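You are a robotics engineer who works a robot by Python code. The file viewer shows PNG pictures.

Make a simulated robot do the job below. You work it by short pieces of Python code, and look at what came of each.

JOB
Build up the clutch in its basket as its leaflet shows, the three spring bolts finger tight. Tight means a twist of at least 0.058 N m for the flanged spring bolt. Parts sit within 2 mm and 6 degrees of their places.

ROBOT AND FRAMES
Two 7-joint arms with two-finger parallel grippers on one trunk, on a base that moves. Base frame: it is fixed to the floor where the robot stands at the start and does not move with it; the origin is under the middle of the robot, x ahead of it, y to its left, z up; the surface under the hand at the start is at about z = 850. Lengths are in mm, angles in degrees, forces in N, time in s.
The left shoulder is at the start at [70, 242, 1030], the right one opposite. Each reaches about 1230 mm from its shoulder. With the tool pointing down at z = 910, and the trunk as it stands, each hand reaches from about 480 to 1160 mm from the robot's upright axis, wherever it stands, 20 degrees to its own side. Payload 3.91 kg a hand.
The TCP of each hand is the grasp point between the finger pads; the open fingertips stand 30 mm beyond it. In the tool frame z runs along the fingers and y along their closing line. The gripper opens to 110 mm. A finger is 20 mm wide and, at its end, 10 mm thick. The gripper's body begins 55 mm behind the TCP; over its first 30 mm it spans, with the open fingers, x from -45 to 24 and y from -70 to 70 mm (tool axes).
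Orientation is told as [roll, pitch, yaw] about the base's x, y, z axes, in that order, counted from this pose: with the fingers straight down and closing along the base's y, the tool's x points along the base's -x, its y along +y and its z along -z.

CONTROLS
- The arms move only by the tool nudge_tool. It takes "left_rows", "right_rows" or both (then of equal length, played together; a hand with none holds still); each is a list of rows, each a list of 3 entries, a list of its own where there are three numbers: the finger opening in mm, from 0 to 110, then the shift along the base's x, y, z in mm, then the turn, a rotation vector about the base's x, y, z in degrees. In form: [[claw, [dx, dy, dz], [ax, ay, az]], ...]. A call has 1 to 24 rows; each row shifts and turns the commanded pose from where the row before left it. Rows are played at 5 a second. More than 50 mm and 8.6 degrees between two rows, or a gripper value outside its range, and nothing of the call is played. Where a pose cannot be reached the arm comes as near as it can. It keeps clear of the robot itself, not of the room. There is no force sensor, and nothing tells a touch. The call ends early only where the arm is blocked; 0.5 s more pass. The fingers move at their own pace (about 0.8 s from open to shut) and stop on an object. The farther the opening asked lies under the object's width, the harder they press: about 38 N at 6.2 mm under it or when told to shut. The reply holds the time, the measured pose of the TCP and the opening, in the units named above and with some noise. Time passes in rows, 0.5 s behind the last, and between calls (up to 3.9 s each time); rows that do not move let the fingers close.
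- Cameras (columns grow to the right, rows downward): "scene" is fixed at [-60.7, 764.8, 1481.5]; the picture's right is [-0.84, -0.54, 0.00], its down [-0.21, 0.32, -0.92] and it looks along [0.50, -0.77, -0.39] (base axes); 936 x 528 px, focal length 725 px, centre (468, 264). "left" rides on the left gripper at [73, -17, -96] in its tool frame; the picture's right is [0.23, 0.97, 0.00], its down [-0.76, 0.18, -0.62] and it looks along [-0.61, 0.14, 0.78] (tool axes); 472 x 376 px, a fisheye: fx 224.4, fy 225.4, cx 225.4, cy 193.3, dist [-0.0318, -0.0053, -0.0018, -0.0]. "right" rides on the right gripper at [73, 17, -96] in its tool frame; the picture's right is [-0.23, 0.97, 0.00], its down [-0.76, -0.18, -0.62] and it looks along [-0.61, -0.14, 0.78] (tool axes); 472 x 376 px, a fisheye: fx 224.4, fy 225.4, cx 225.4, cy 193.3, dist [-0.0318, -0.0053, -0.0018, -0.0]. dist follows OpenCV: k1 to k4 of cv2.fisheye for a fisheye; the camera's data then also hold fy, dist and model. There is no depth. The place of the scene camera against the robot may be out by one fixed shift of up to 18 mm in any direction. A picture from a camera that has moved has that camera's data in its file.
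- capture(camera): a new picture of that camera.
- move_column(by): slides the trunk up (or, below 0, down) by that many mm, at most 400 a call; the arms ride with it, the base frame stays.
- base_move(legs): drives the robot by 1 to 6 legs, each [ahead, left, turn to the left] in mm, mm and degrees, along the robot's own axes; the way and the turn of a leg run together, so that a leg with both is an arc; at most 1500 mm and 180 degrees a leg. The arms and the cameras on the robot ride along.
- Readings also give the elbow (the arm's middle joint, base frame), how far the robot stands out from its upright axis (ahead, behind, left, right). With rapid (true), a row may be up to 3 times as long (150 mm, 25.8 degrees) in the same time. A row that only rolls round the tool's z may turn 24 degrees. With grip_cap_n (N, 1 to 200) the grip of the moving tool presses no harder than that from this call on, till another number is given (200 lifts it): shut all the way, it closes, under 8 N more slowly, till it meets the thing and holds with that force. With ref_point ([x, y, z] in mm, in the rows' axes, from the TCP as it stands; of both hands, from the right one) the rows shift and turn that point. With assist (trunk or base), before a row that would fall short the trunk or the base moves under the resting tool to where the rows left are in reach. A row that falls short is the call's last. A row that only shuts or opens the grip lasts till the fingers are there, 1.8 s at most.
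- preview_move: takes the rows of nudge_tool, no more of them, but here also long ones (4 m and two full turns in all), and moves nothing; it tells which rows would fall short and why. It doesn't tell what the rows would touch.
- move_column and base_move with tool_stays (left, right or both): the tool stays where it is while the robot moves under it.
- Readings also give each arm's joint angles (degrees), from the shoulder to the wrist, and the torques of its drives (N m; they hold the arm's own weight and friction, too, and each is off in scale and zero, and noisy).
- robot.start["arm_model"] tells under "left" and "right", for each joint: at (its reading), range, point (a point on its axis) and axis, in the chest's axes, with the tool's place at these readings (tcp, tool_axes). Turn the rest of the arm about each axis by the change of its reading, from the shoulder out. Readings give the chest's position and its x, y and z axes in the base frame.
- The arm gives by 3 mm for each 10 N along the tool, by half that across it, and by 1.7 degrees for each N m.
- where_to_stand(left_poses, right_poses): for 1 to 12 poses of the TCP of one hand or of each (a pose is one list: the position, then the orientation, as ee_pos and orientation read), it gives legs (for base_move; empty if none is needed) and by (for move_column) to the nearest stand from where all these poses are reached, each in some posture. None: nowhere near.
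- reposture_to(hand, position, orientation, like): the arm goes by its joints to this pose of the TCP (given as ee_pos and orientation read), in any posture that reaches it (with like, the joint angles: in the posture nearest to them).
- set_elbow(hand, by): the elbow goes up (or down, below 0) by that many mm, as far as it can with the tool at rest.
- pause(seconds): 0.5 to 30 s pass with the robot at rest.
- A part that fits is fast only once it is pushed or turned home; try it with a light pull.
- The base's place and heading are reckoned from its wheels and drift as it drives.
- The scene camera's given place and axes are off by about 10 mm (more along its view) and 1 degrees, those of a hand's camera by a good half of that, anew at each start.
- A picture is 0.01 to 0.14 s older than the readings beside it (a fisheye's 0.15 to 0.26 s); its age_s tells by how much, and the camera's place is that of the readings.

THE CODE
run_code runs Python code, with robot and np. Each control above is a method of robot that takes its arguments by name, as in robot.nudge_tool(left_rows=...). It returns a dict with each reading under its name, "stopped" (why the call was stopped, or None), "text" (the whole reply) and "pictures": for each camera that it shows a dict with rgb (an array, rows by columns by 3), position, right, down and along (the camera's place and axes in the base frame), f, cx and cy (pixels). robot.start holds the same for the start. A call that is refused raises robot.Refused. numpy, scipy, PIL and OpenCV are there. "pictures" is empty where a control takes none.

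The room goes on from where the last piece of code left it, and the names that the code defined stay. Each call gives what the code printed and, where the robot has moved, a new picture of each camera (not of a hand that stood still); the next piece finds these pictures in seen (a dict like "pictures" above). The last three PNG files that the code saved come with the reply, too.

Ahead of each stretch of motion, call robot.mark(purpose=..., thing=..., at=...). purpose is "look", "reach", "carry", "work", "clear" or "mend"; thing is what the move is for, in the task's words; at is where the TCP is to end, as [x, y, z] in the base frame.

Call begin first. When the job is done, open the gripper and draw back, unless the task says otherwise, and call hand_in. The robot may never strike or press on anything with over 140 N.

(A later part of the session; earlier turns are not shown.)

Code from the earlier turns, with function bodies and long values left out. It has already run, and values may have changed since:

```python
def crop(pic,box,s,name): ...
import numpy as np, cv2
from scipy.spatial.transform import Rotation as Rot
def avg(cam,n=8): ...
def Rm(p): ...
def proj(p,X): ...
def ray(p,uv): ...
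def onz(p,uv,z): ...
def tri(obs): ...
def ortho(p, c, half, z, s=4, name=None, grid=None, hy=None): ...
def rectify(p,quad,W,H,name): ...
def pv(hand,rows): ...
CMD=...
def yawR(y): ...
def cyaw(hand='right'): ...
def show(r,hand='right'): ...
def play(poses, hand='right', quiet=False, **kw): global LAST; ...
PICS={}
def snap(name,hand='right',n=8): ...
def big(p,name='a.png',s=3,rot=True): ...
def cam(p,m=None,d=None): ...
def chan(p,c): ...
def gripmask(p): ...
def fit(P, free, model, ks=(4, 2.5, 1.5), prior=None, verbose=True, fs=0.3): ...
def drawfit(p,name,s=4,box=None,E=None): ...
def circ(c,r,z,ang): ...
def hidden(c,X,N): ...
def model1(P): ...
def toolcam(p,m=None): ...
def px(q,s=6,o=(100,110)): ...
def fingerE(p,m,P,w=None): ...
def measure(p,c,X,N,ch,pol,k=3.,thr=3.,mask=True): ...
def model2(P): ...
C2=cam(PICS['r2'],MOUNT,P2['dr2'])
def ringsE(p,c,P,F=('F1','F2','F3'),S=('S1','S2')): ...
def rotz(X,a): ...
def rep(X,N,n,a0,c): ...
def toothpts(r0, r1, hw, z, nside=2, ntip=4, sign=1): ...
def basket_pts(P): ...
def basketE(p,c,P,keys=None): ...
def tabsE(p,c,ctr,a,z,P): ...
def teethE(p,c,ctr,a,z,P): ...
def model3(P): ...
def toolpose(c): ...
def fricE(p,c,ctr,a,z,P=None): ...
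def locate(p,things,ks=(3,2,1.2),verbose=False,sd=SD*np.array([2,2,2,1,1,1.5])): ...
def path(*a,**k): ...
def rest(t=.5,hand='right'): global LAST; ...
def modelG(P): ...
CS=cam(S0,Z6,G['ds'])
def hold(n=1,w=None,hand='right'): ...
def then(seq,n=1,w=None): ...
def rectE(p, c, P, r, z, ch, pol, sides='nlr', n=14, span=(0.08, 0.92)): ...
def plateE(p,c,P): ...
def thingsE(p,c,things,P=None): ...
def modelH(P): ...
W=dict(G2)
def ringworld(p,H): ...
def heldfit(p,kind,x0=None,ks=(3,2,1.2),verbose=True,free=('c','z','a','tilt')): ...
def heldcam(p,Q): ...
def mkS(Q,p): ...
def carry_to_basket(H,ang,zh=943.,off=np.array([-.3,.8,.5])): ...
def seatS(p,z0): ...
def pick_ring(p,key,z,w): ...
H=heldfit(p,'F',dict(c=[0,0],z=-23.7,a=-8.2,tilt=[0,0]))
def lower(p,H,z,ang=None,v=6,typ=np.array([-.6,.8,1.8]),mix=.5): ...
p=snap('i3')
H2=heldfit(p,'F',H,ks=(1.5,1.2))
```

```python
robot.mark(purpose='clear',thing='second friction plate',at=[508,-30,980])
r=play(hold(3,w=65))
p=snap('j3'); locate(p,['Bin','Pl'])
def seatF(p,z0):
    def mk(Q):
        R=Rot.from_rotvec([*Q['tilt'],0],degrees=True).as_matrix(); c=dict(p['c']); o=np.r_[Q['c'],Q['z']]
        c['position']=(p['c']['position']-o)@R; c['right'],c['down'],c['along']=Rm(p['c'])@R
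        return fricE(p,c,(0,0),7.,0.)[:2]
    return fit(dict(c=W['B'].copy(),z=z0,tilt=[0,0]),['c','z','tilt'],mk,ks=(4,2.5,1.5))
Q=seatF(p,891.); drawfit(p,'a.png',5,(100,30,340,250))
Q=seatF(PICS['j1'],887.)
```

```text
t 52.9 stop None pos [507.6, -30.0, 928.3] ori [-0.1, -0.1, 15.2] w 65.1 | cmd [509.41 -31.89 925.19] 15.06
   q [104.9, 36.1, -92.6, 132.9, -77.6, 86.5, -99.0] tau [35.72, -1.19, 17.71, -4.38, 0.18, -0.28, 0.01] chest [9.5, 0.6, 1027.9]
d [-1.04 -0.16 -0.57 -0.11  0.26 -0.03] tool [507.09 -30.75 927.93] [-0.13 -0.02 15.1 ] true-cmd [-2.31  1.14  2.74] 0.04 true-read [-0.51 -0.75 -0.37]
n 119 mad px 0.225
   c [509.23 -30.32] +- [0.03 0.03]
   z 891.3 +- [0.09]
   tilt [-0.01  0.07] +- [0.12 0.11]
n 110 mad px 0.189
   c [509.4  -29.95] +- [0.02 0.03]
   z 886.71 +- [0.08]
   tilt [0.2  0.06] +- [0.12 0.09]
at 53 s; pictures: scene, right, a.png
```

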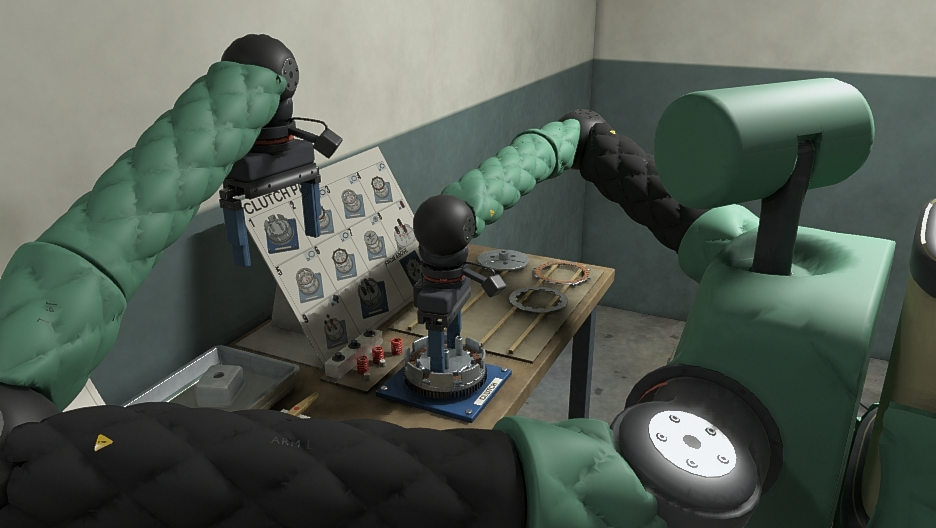

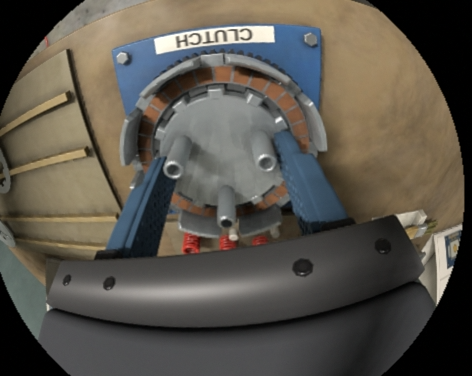

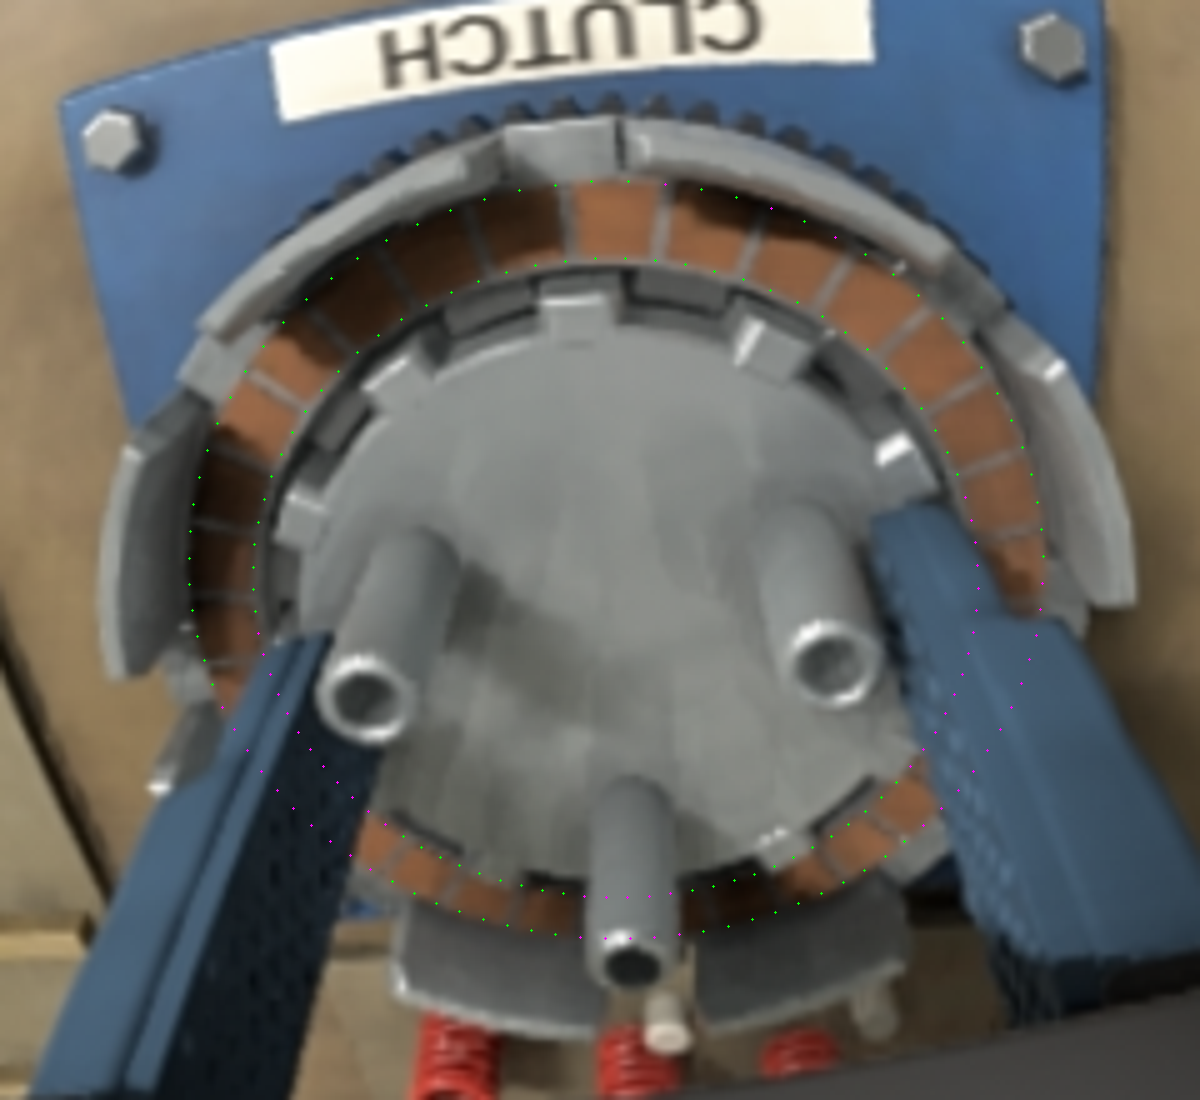

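```python
c0=CMD['right']['p'].copy(); S=W['S2']
robot.mark(purpose='reach',thing='second steel plate',at=[520,-362,888])
r=play(then(path([[c0[0],c0[1],985],[S[0]+1.,S[1]+1.,950],[S[0]+1.,S[1]+1.,902]],yaw=18.1,w=55,rad=28,v=36,yr=(.17,.9),wr=(.3,.7)),2))
p=snap('s2'); locate(p,['S2'],verbose=True); drawfit(p,'c.png',3)
```

```text
t 57.4 stop None pos [518.1, -360.4, 904.6] ori [-0.1, 0.3, 18.2] w 55.0 | cmd [ 520.62 -361.1   902.  ] 18.1
   q [100.3, 77.7, -91.5, 135.8, -82.6, 94.5, -139.8] tau [24.52, -5.92, 18.41, -1.84, 0.19, 0.02, -0.09] chest [7.5, -2.4, 1029.0]
n 107 mad px 0.315
   d [-1.78 -2.69  0.75  0.12 -0.63  0.55] +- [0.44 0.45 0.32 0.16 0.2  0.13]
d [-1.78 -2.69  0.75  0.12 -0.63  0.55] tool [ 518.54 -362.14  905.65] [-0.23 -0.55 18.77] true-cmd [-2.07 -1.04  3.65] 0.67 true-read [ 0.44 -1.74  1.05]
at 57 s; pictures: scene, right, c.png
```

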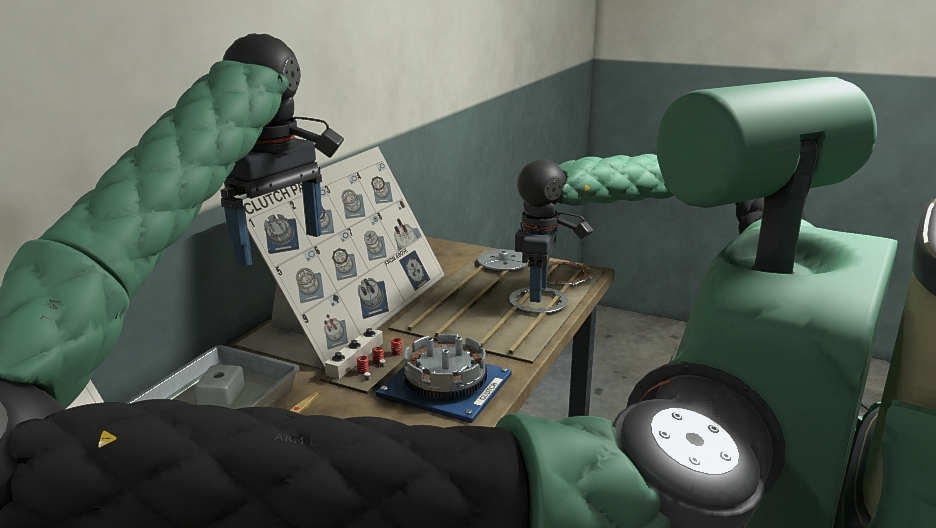

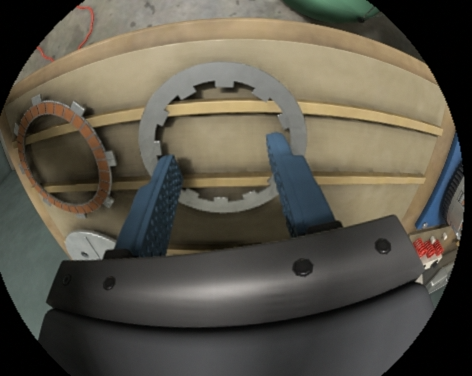

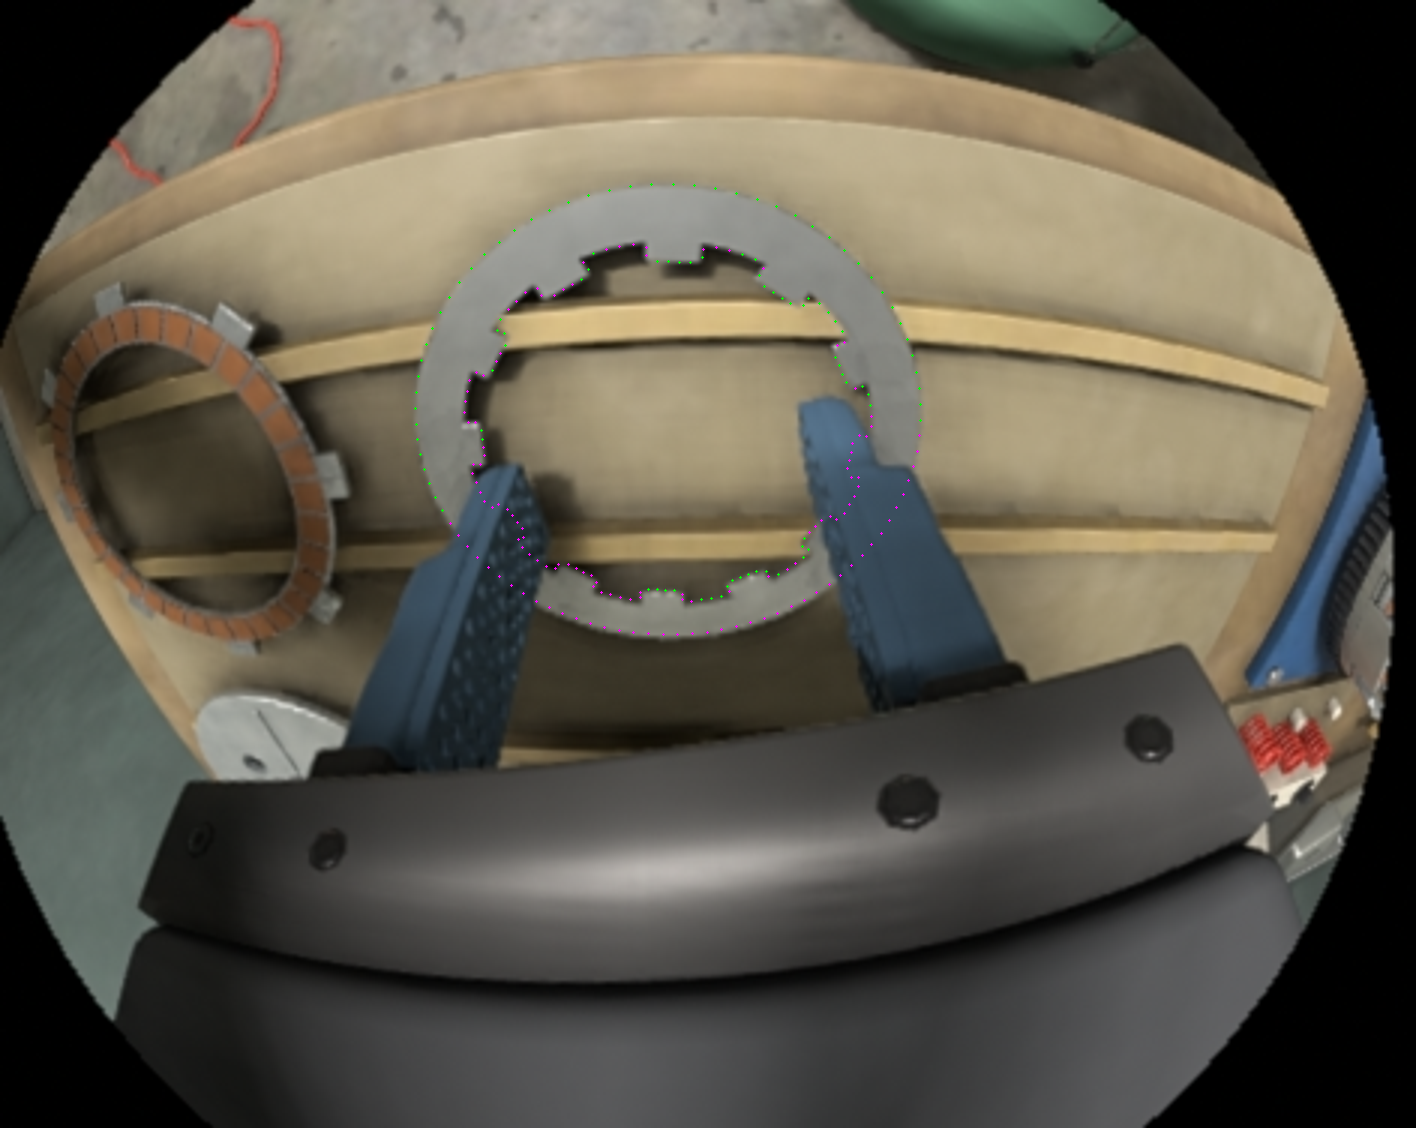

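```python
_thingsE2=thingsE
def thingsE(p,c,things,P=None):
    P=P or W; E=_thingsE2(p,c,[k for k in things if k[0]!='S'],P)
    for k in things:
        if k[0]=='S':
            T=teethE(p,c,P[k],P['a'+k],P['zs'],P); E+=[(e[0],e[1],e[2],e[3],'gray',0) for e in T]
    return E
locate(p,['S2','F3'],verbose=True); locate(p,['S2'],verbose=True); drawfit(p,'c.png',3)
assert abs(p['te'][2]-18.2)<.8 and np.abs(p['tp'][:2]-W['S2']).max()<3
r=pick_ring(p,'S2',888.2,67)
p=snap('g4'); Q=fit(dict(W,c=[0,0],z=-25,a=-15,tilt=[0,0]),['c','z','a','tilt'],lambda Q:mkS(Q,p),ks=(3,2,1.2),prior=lambda Q:Q['tilt']/.5); drawfit(p,'a.png',5,(100,30,340,250))
H={k:Q[k] for k in('c','z','a','tilt')}
```

```text
n 391 mad px 0.235
   d [ 0.07 -1.59  1.31 -0.06  0.22 -0.12] +- [0.09 0.07 0.09 0.02 0.04 0.02]
d [ 0.07 -1.59  1.31 -0.06  0.22 -0.12] tool [ 519.14 -362.11  905.18] [-0.13  0.31 18.1 ] true-cmd [-1.47 -1.01  3.18] 0.0 true-read [ 1.04 -1.71  0.58]
n 168 mad px 0.306
   d [-0.2  -1.78  1.   -0.06  0.07  0.07] +- [0.2  0.25 0.18 0.1  0.09 0.06]
d [-0.2  -1.78  1.   -0.06  0.07  0.07] tool [ 519.08 -362.07  905.04] [-0.18  0.17 18.3 ] true-cmd [-1.54 -0.97  3.04] 0.2 true-read [ 0.98 -1.67  0.44]
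t 63.8 stop None pos [519.9, -359.8, 887.6] ori [-0.1, -0.2, 18.2] w 61.5 | cmd [ 521.15 -361.13  885.16] 18.1
   q [98.7, 77.9, -92.7, 136.1, -85.0, 92.5, -139.9] tau [22.33, -4.47, 18.34, -0.95, 0.27, -0.31, 0.06] chest [7.8, -1.5, 1033.9]
n 140 mad px 0.175
   c [-1.41 -0.17] +- [0.02 0.02]
   z -24.77 +- [0.05]
   a -15.38 +- [0.03]
   tilt [-0.02 -0.05] +- [0.08 0.06]
at 64 s; pictures: scene, right, c.png, a.png
```

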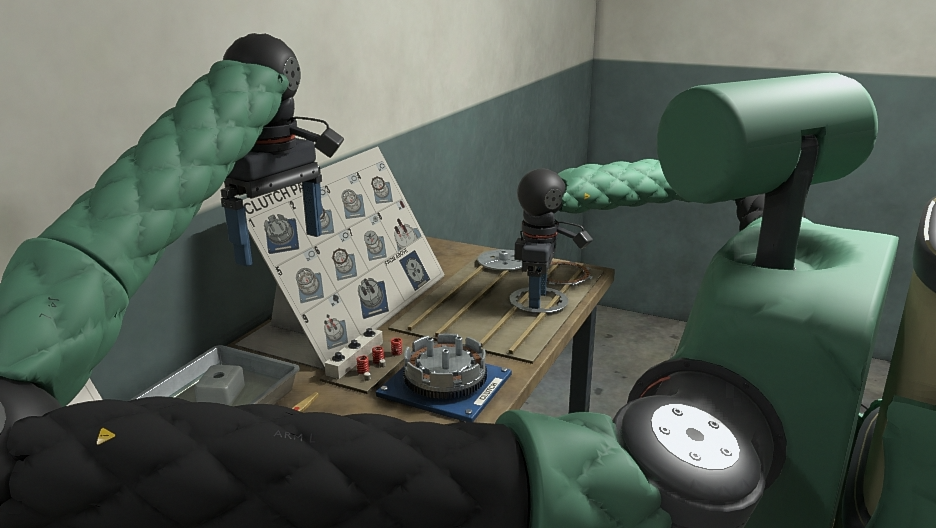

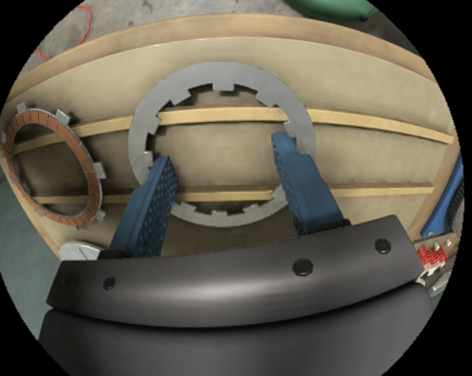

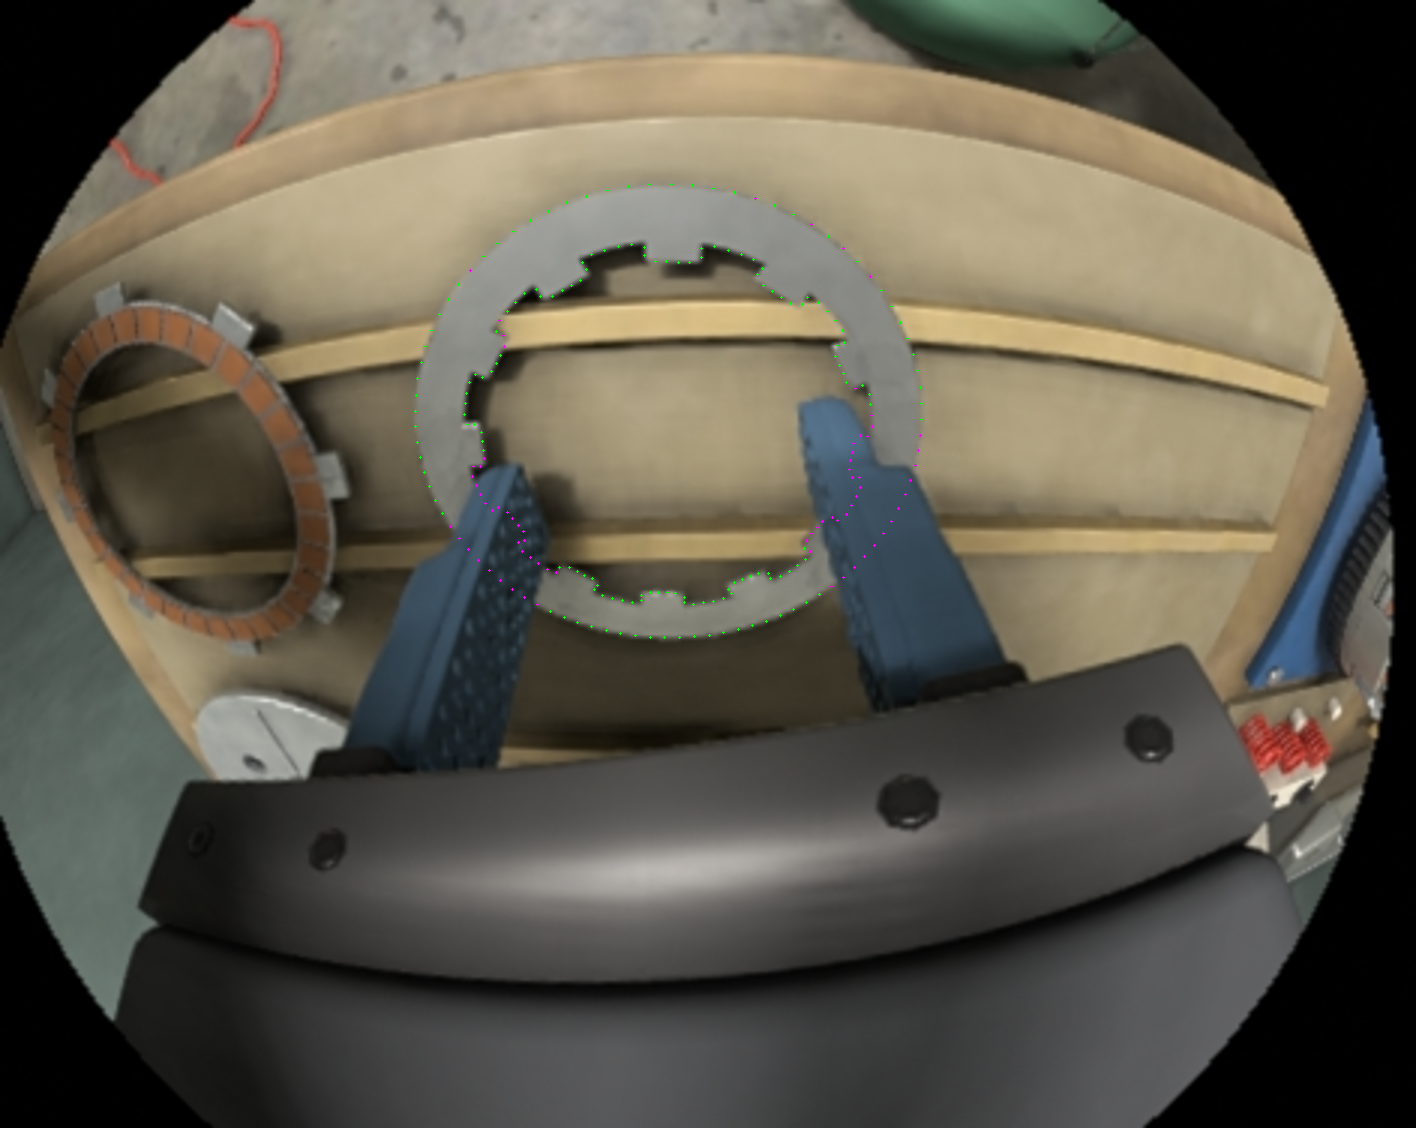

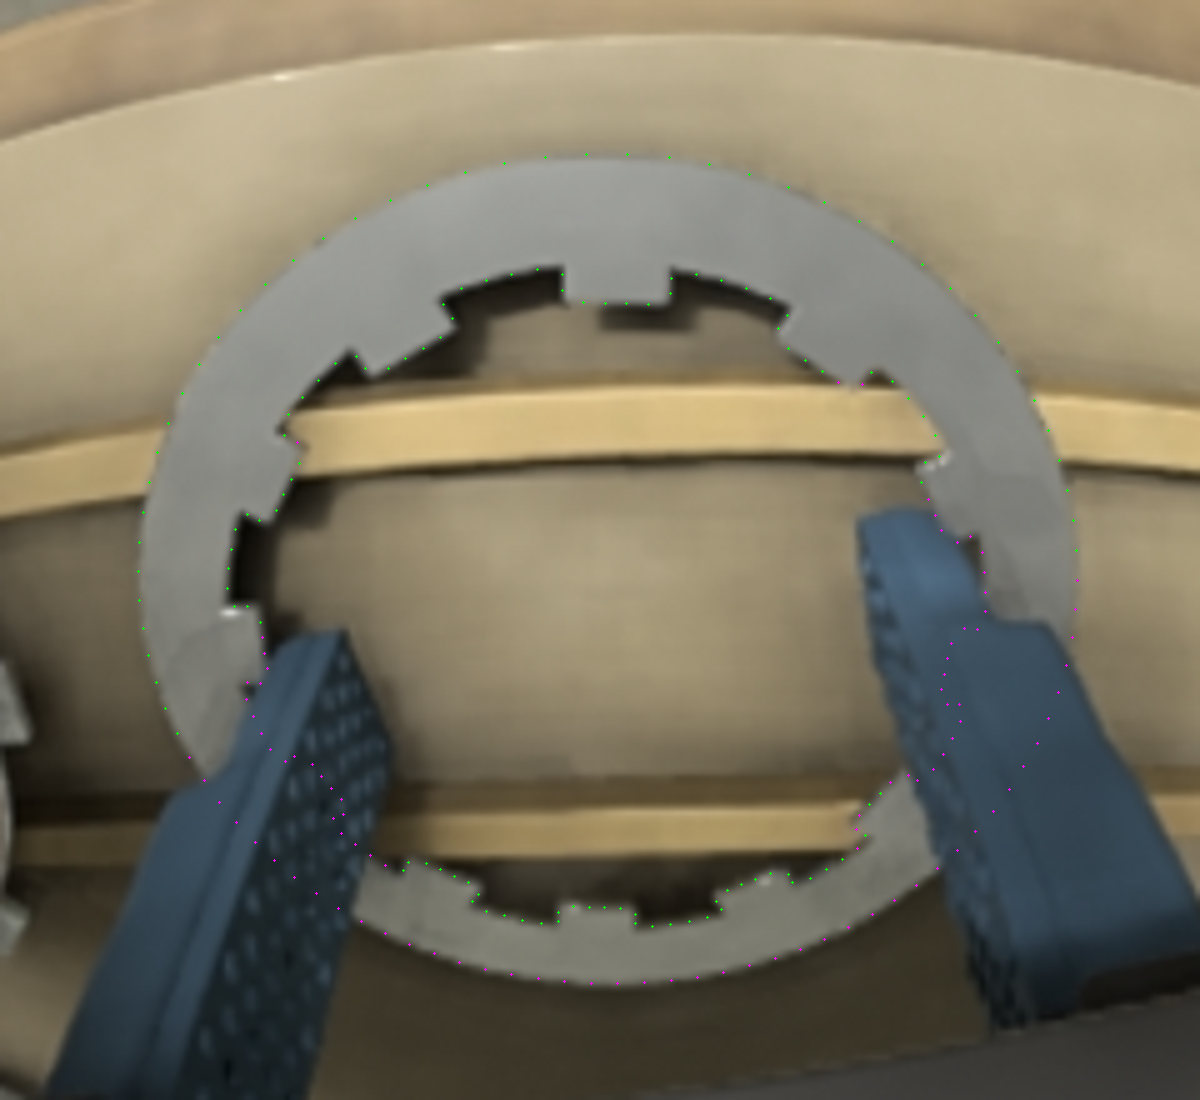

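```python
robot.mark(purpose='carry',thing='second steel plate',at=[510,-30,928])
r=carry_to_basket(H,7-15.,zh=943,off=np.array([-1.2,1.2,1.5]))
p=snap('h4'); locate(p,['Bin','Pl'])
H2=fit(dict(W,**H),['c','z','a','tilt'],lambda Q:mkS(Q,p),ks=(1.5,1.2),prior=lambda Q:Q['tilt']/.5); crop(p,(100,0,340,250),5,'a.png')
ringworld(p,H);ringworld(p,H2)
```

```text
t 68.6 stop None pos [509.3, -30.3, 943.0] ori [-0.1, -0.2, 7.2] w 61.6 | cmd [511.95 -31.19 941.5 ] 7.28
   q [104.3, 36.1, -90.6, 132.4, -76.9, 88.1, -91.2] tau [38.58, -1.03, 17.96, -2.54, 0.36, -0.16, 0.02] chest [9.0, 1.8, 1033.9]
d [ 0.49  0.89  1.02  0.12  0.32 -0.08] tool [509.54 -29.86 943.65] [-0.01  0.09  7.13] true-cmd [-2.41  1.33  2.15] -0.15 true-read [0.24 0.44 0.65]
n 124 mad px 0.346
   c [-1.39 -0.19] +- [0.06 0.05]
   z -24.76 +- [0.15]
   a -15.32 +- [0.07]
   tilt [-0.17 -0.13] +- [0.17 0.14]
ring [508.12 -30.22 918.88] err [-1.05  0.12] angle -8.25 tilt [0.03 0.04]
ring [508.15 -30.23 918.89] err [-1.02  0.11] angle -8.19 tilt [-0.06  0.18]
at 69 s; pictures: scene, right, a.png
```

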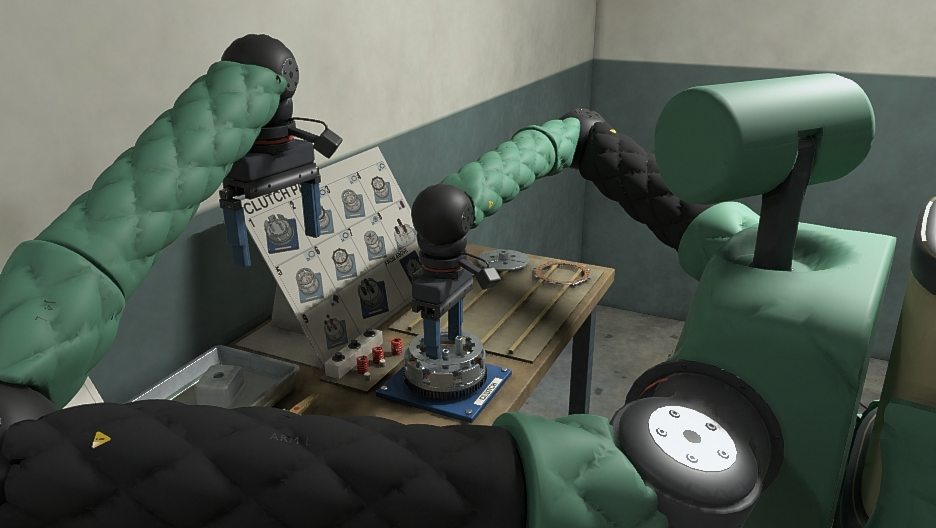

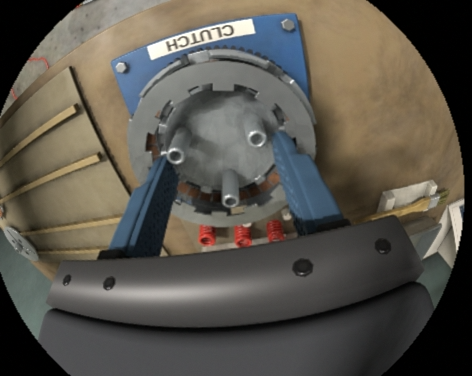

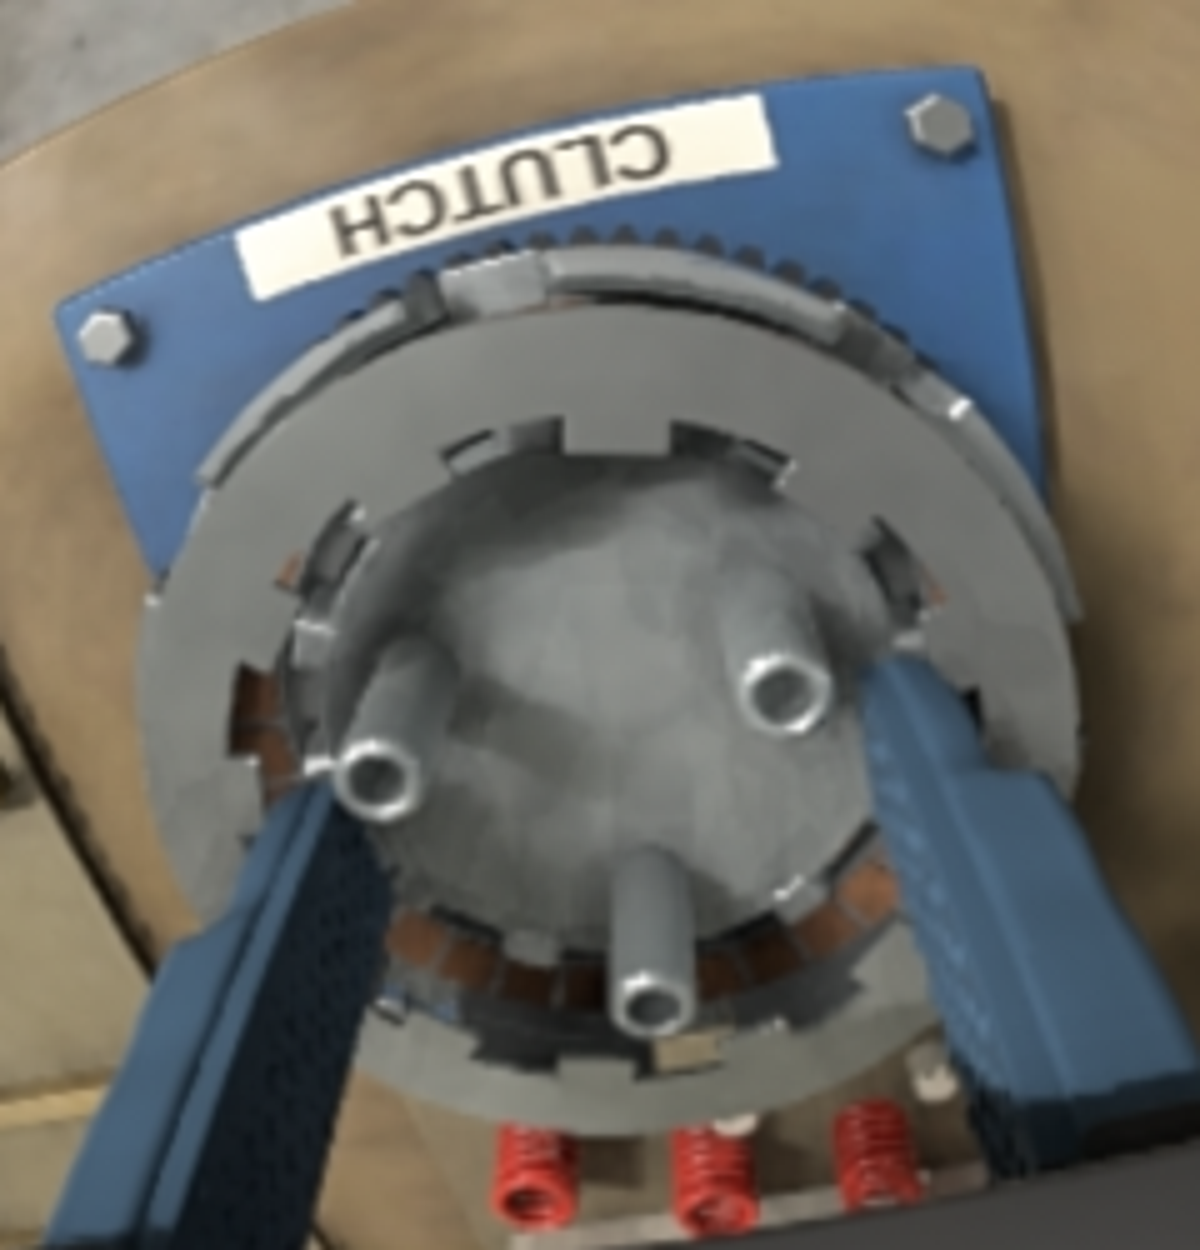

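```python
r=lower(p,H,928.6,typ=np.array([-1.,.9,2.]))
p=snap('i4'); locate(p,['Bin','Pl']); ringworld(p,H); crop(p,(100,30,340,250),5,'a.png')
```

```text
ring [508.12 -30.22 918.88] err [-1.05  0.12] angle -8.25 tilt [0.03 0.04]
t 69.9 stop None pos [509.7, -30.6, 928.6] ori [-0.1, -0.2, 7.2] w 61.6 | cmd [512.3  -31.1  926.53] 7.28
   q [103.1, 36.1, -91.4, 132.7, -78.6, 87.6, -91.0] tau [39.49, -1.11, 19.82, -2.53, 0.27, -0.21, 0.05] chest [9.0, 1.8, 1033.9]
d [ 0.69  1.21 -0.32  0.02  0.31 -0.02] tool [510.7  -30.9  928.05] [0.   0.05 7.21] true-cmd [-1.6   0.2   1.52] -0.07 true-read [ 1.   -0.3  -0.55]
ring [509.3  -31.25 903.28] err [ 0.12 -0.91] angle -8.17 tilt [-0.    0.02]
at 70 s; pictures: scene, right, a.png
```

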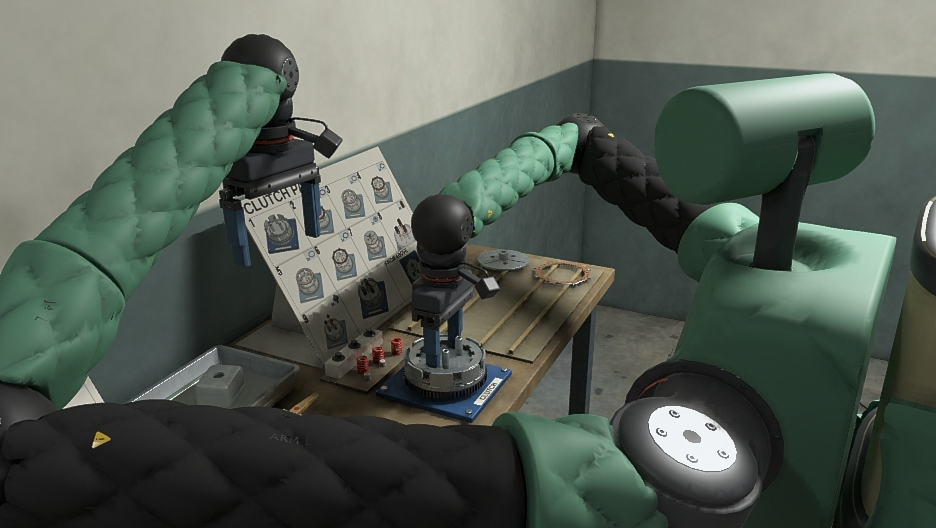

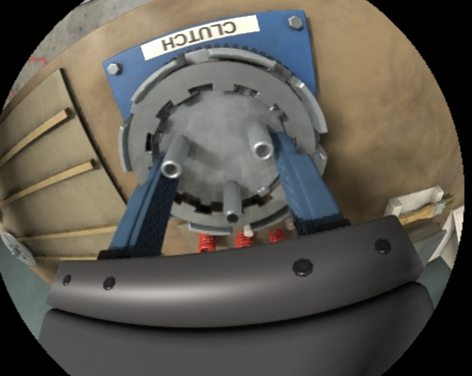

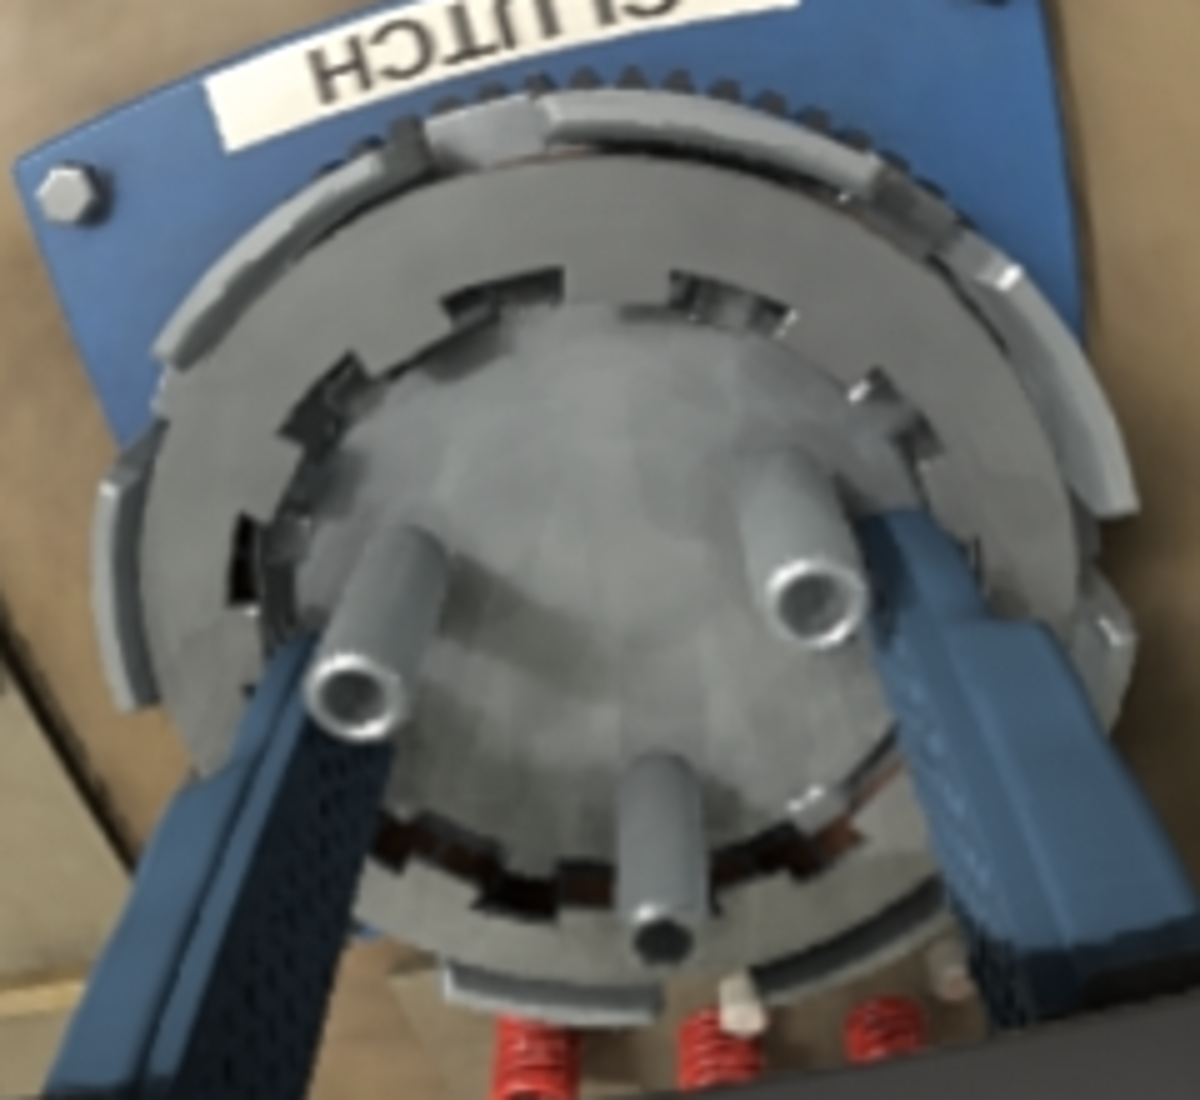

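```python
X,a=ringworld(p,H); c0=CMD['right']['p'].copy()
play([(c0+np.r_[.85*(W['B']-X[:2]),.2],cyaw(),67.)]*1,quiet=True)
robot.mark(purpose='clear',thing='second steel plate',at=[510,-30,980])
r=play(hold(3,w=57.5))
p=snap('j4'); locate(p,['Bin','Pl']); crop(p,(100,30,340,250),5,'a.png'); Q=seatS(p,892.)
crop(avg('scene',4),(395,322,500,412),10,'b.png')
```

```text
ring [509.3  -31.25 903.28] err [ 0.12 -0.91] angle -8.17 tilt [-0.    0.02]
t 71.7 stop None pos [511.0, -29.7, 928.5] ori [-0.2, 0.1, 7.2] w 57.5 | cmd [512.19 -30.33 926.73] 7.28
   q [103.1, 35.9, -91.4, 132.5, -78.4, 87.7, -91.0] tau [38.73, -1.57, 19.0, -2.31, 0.29, -0.15, -0.04] chest [9.0, 1.8, 1033.9]
d [-0.73  0.17 -0.63  0.09  0.14 -0.15] tool [510.49 -29.53 928.88] [-0.17  0.05  7.12] true-cmd [-1.7   0.8   2.15] -0.16 true-read [-0.51  0.17  0.38]
n 50 mad px 0.498
   c [509.91 -30.16] +- [0.11 0.14]
   z 889.89 +- [0.51]
   a -8.33 +- [0.29]
at 72 s; pictures: scene, right, a.png, b.png
```

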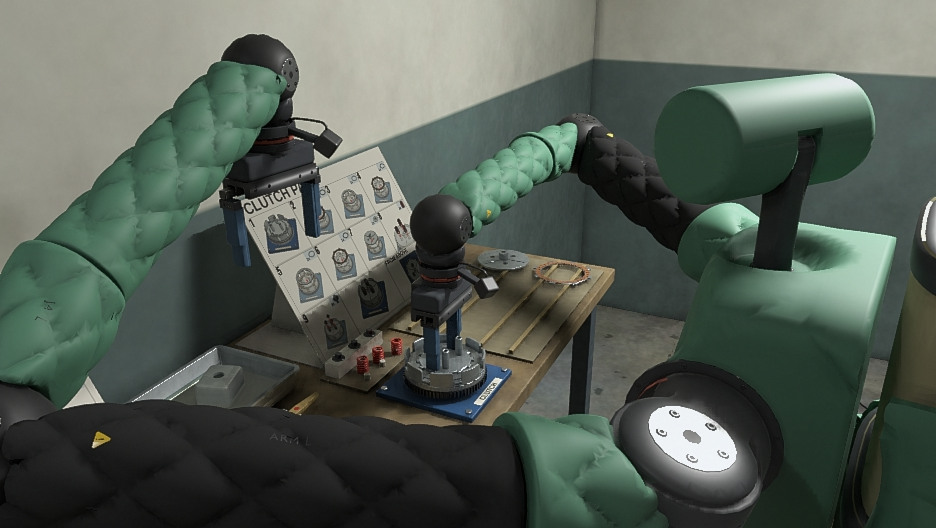

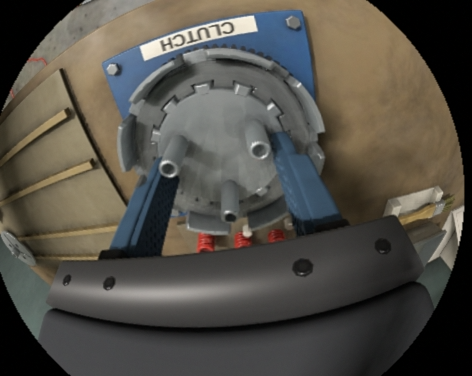

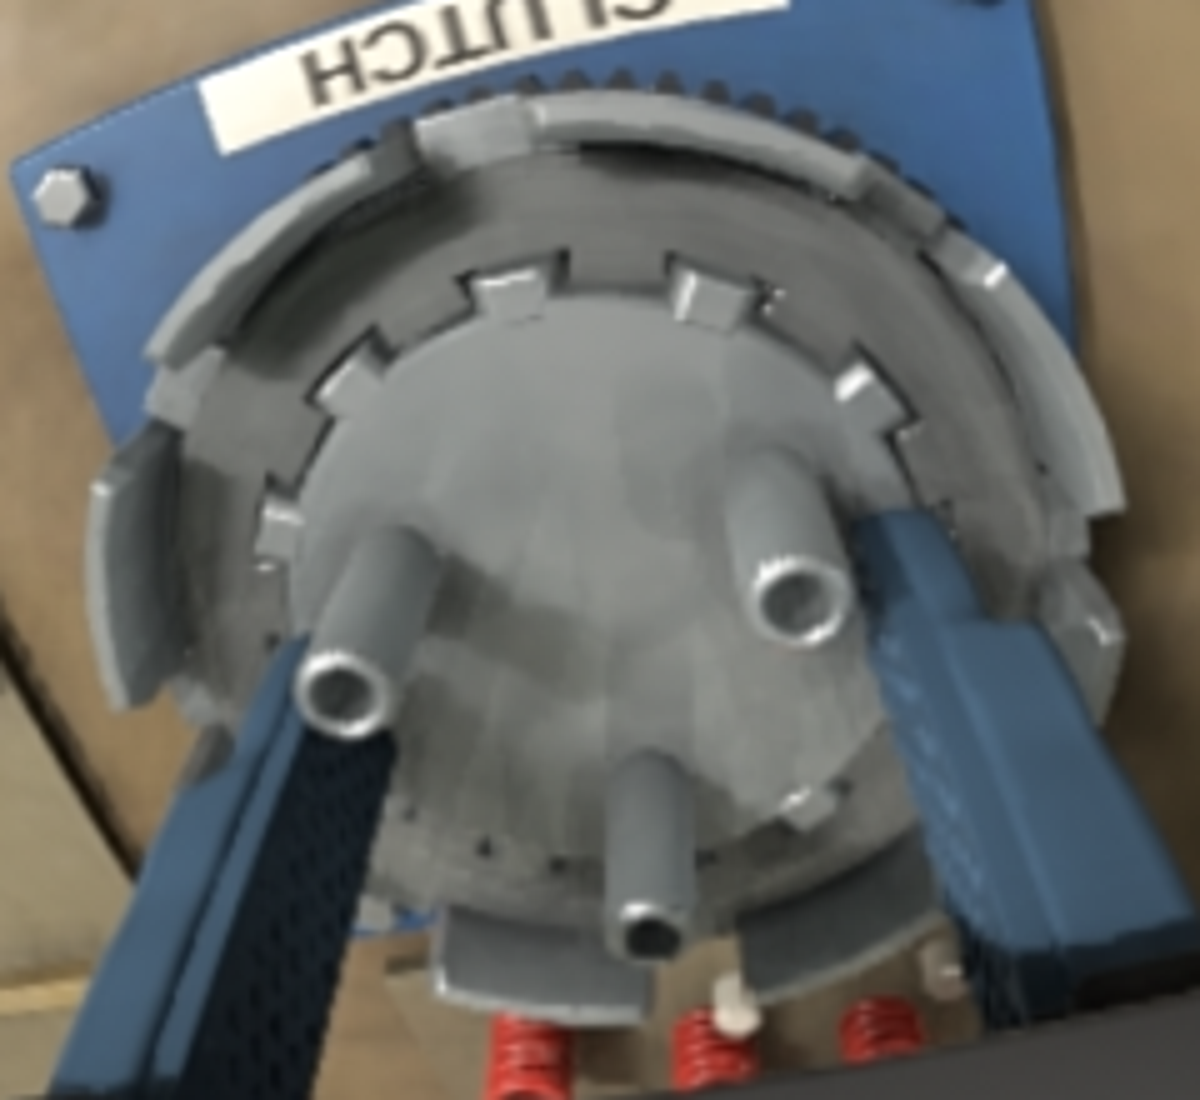

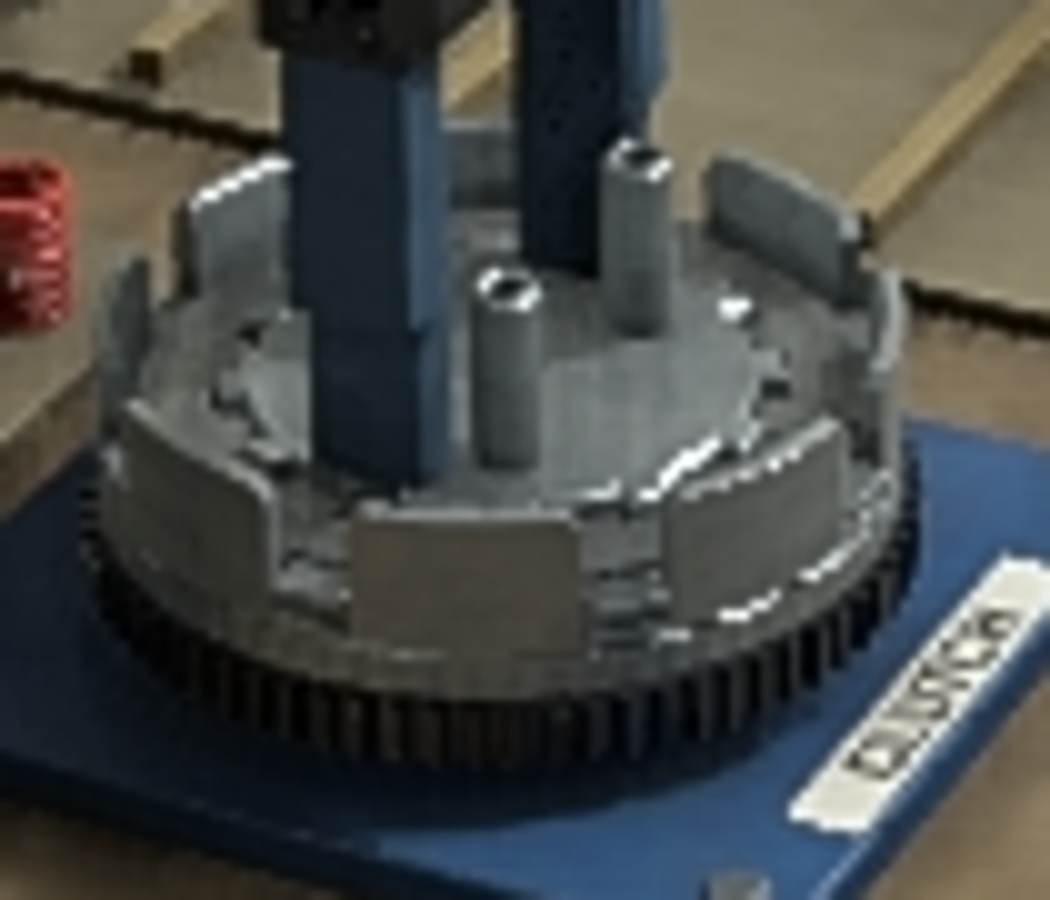

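```python
print(tri([(CS,px((607,553),12,(395,322))),(C2,px((806,608),8,(315,30)))]))
c0=CMD['right']['p'].copy(); S=W['F3']
robot.mark(purpose='reach',thing='third friction plate',at=[537,-503,889])
r=play(then(path([[c0[0],c0[1],985],[S[0]+1.,S[1]+1.,950],[S[0]+1.,S[1]+1.,902]],yaw=6,w=62,rad=28,v=38,yr=(.17,.9),wr=(.3,.7)),2))
p=snap('f3'); locate(p,['F3'],verbose=True); drawfit(p,'c.png',3)
```

```text
(array([493.17975618,  -8.57033388, 895.23074709]), [array([0.3, 0.2]), array([0.2, 0.6])])
t 77.0 stop None pos [536.4, -501.0, 905.7] ori [0.1, 0.0, 5.9] w 61.6 | cmd [ 537.61 -501.63  902.  ] 6.0
   q [96.1, 88.5, -88.0, 127.3, -85.3, 96.1, -147.1] tau [18.87, -2.82, 19.74, -1.78, 0.04, -0.06, 0.15] chest [7.1, -2.1, 1034.1]
n 183 mad px 0.206
   d [-1.54 -3.71  0.12  0.    0.13 -0.21] +- [0.13 0.13 0.11 0.05 0.06 0.03]
d [-1.54 -3.71  0.12  0.    0.13 -0.21] tool [ 536.92 -504.43  904.56] [-0.01  0.06  5.81] true-cmd [-0.69 -2.81  2.56] -0.19 true-read [ 0.52 -3.43 -1.14]
at 77 s; pictures: scene, right, c.png
```

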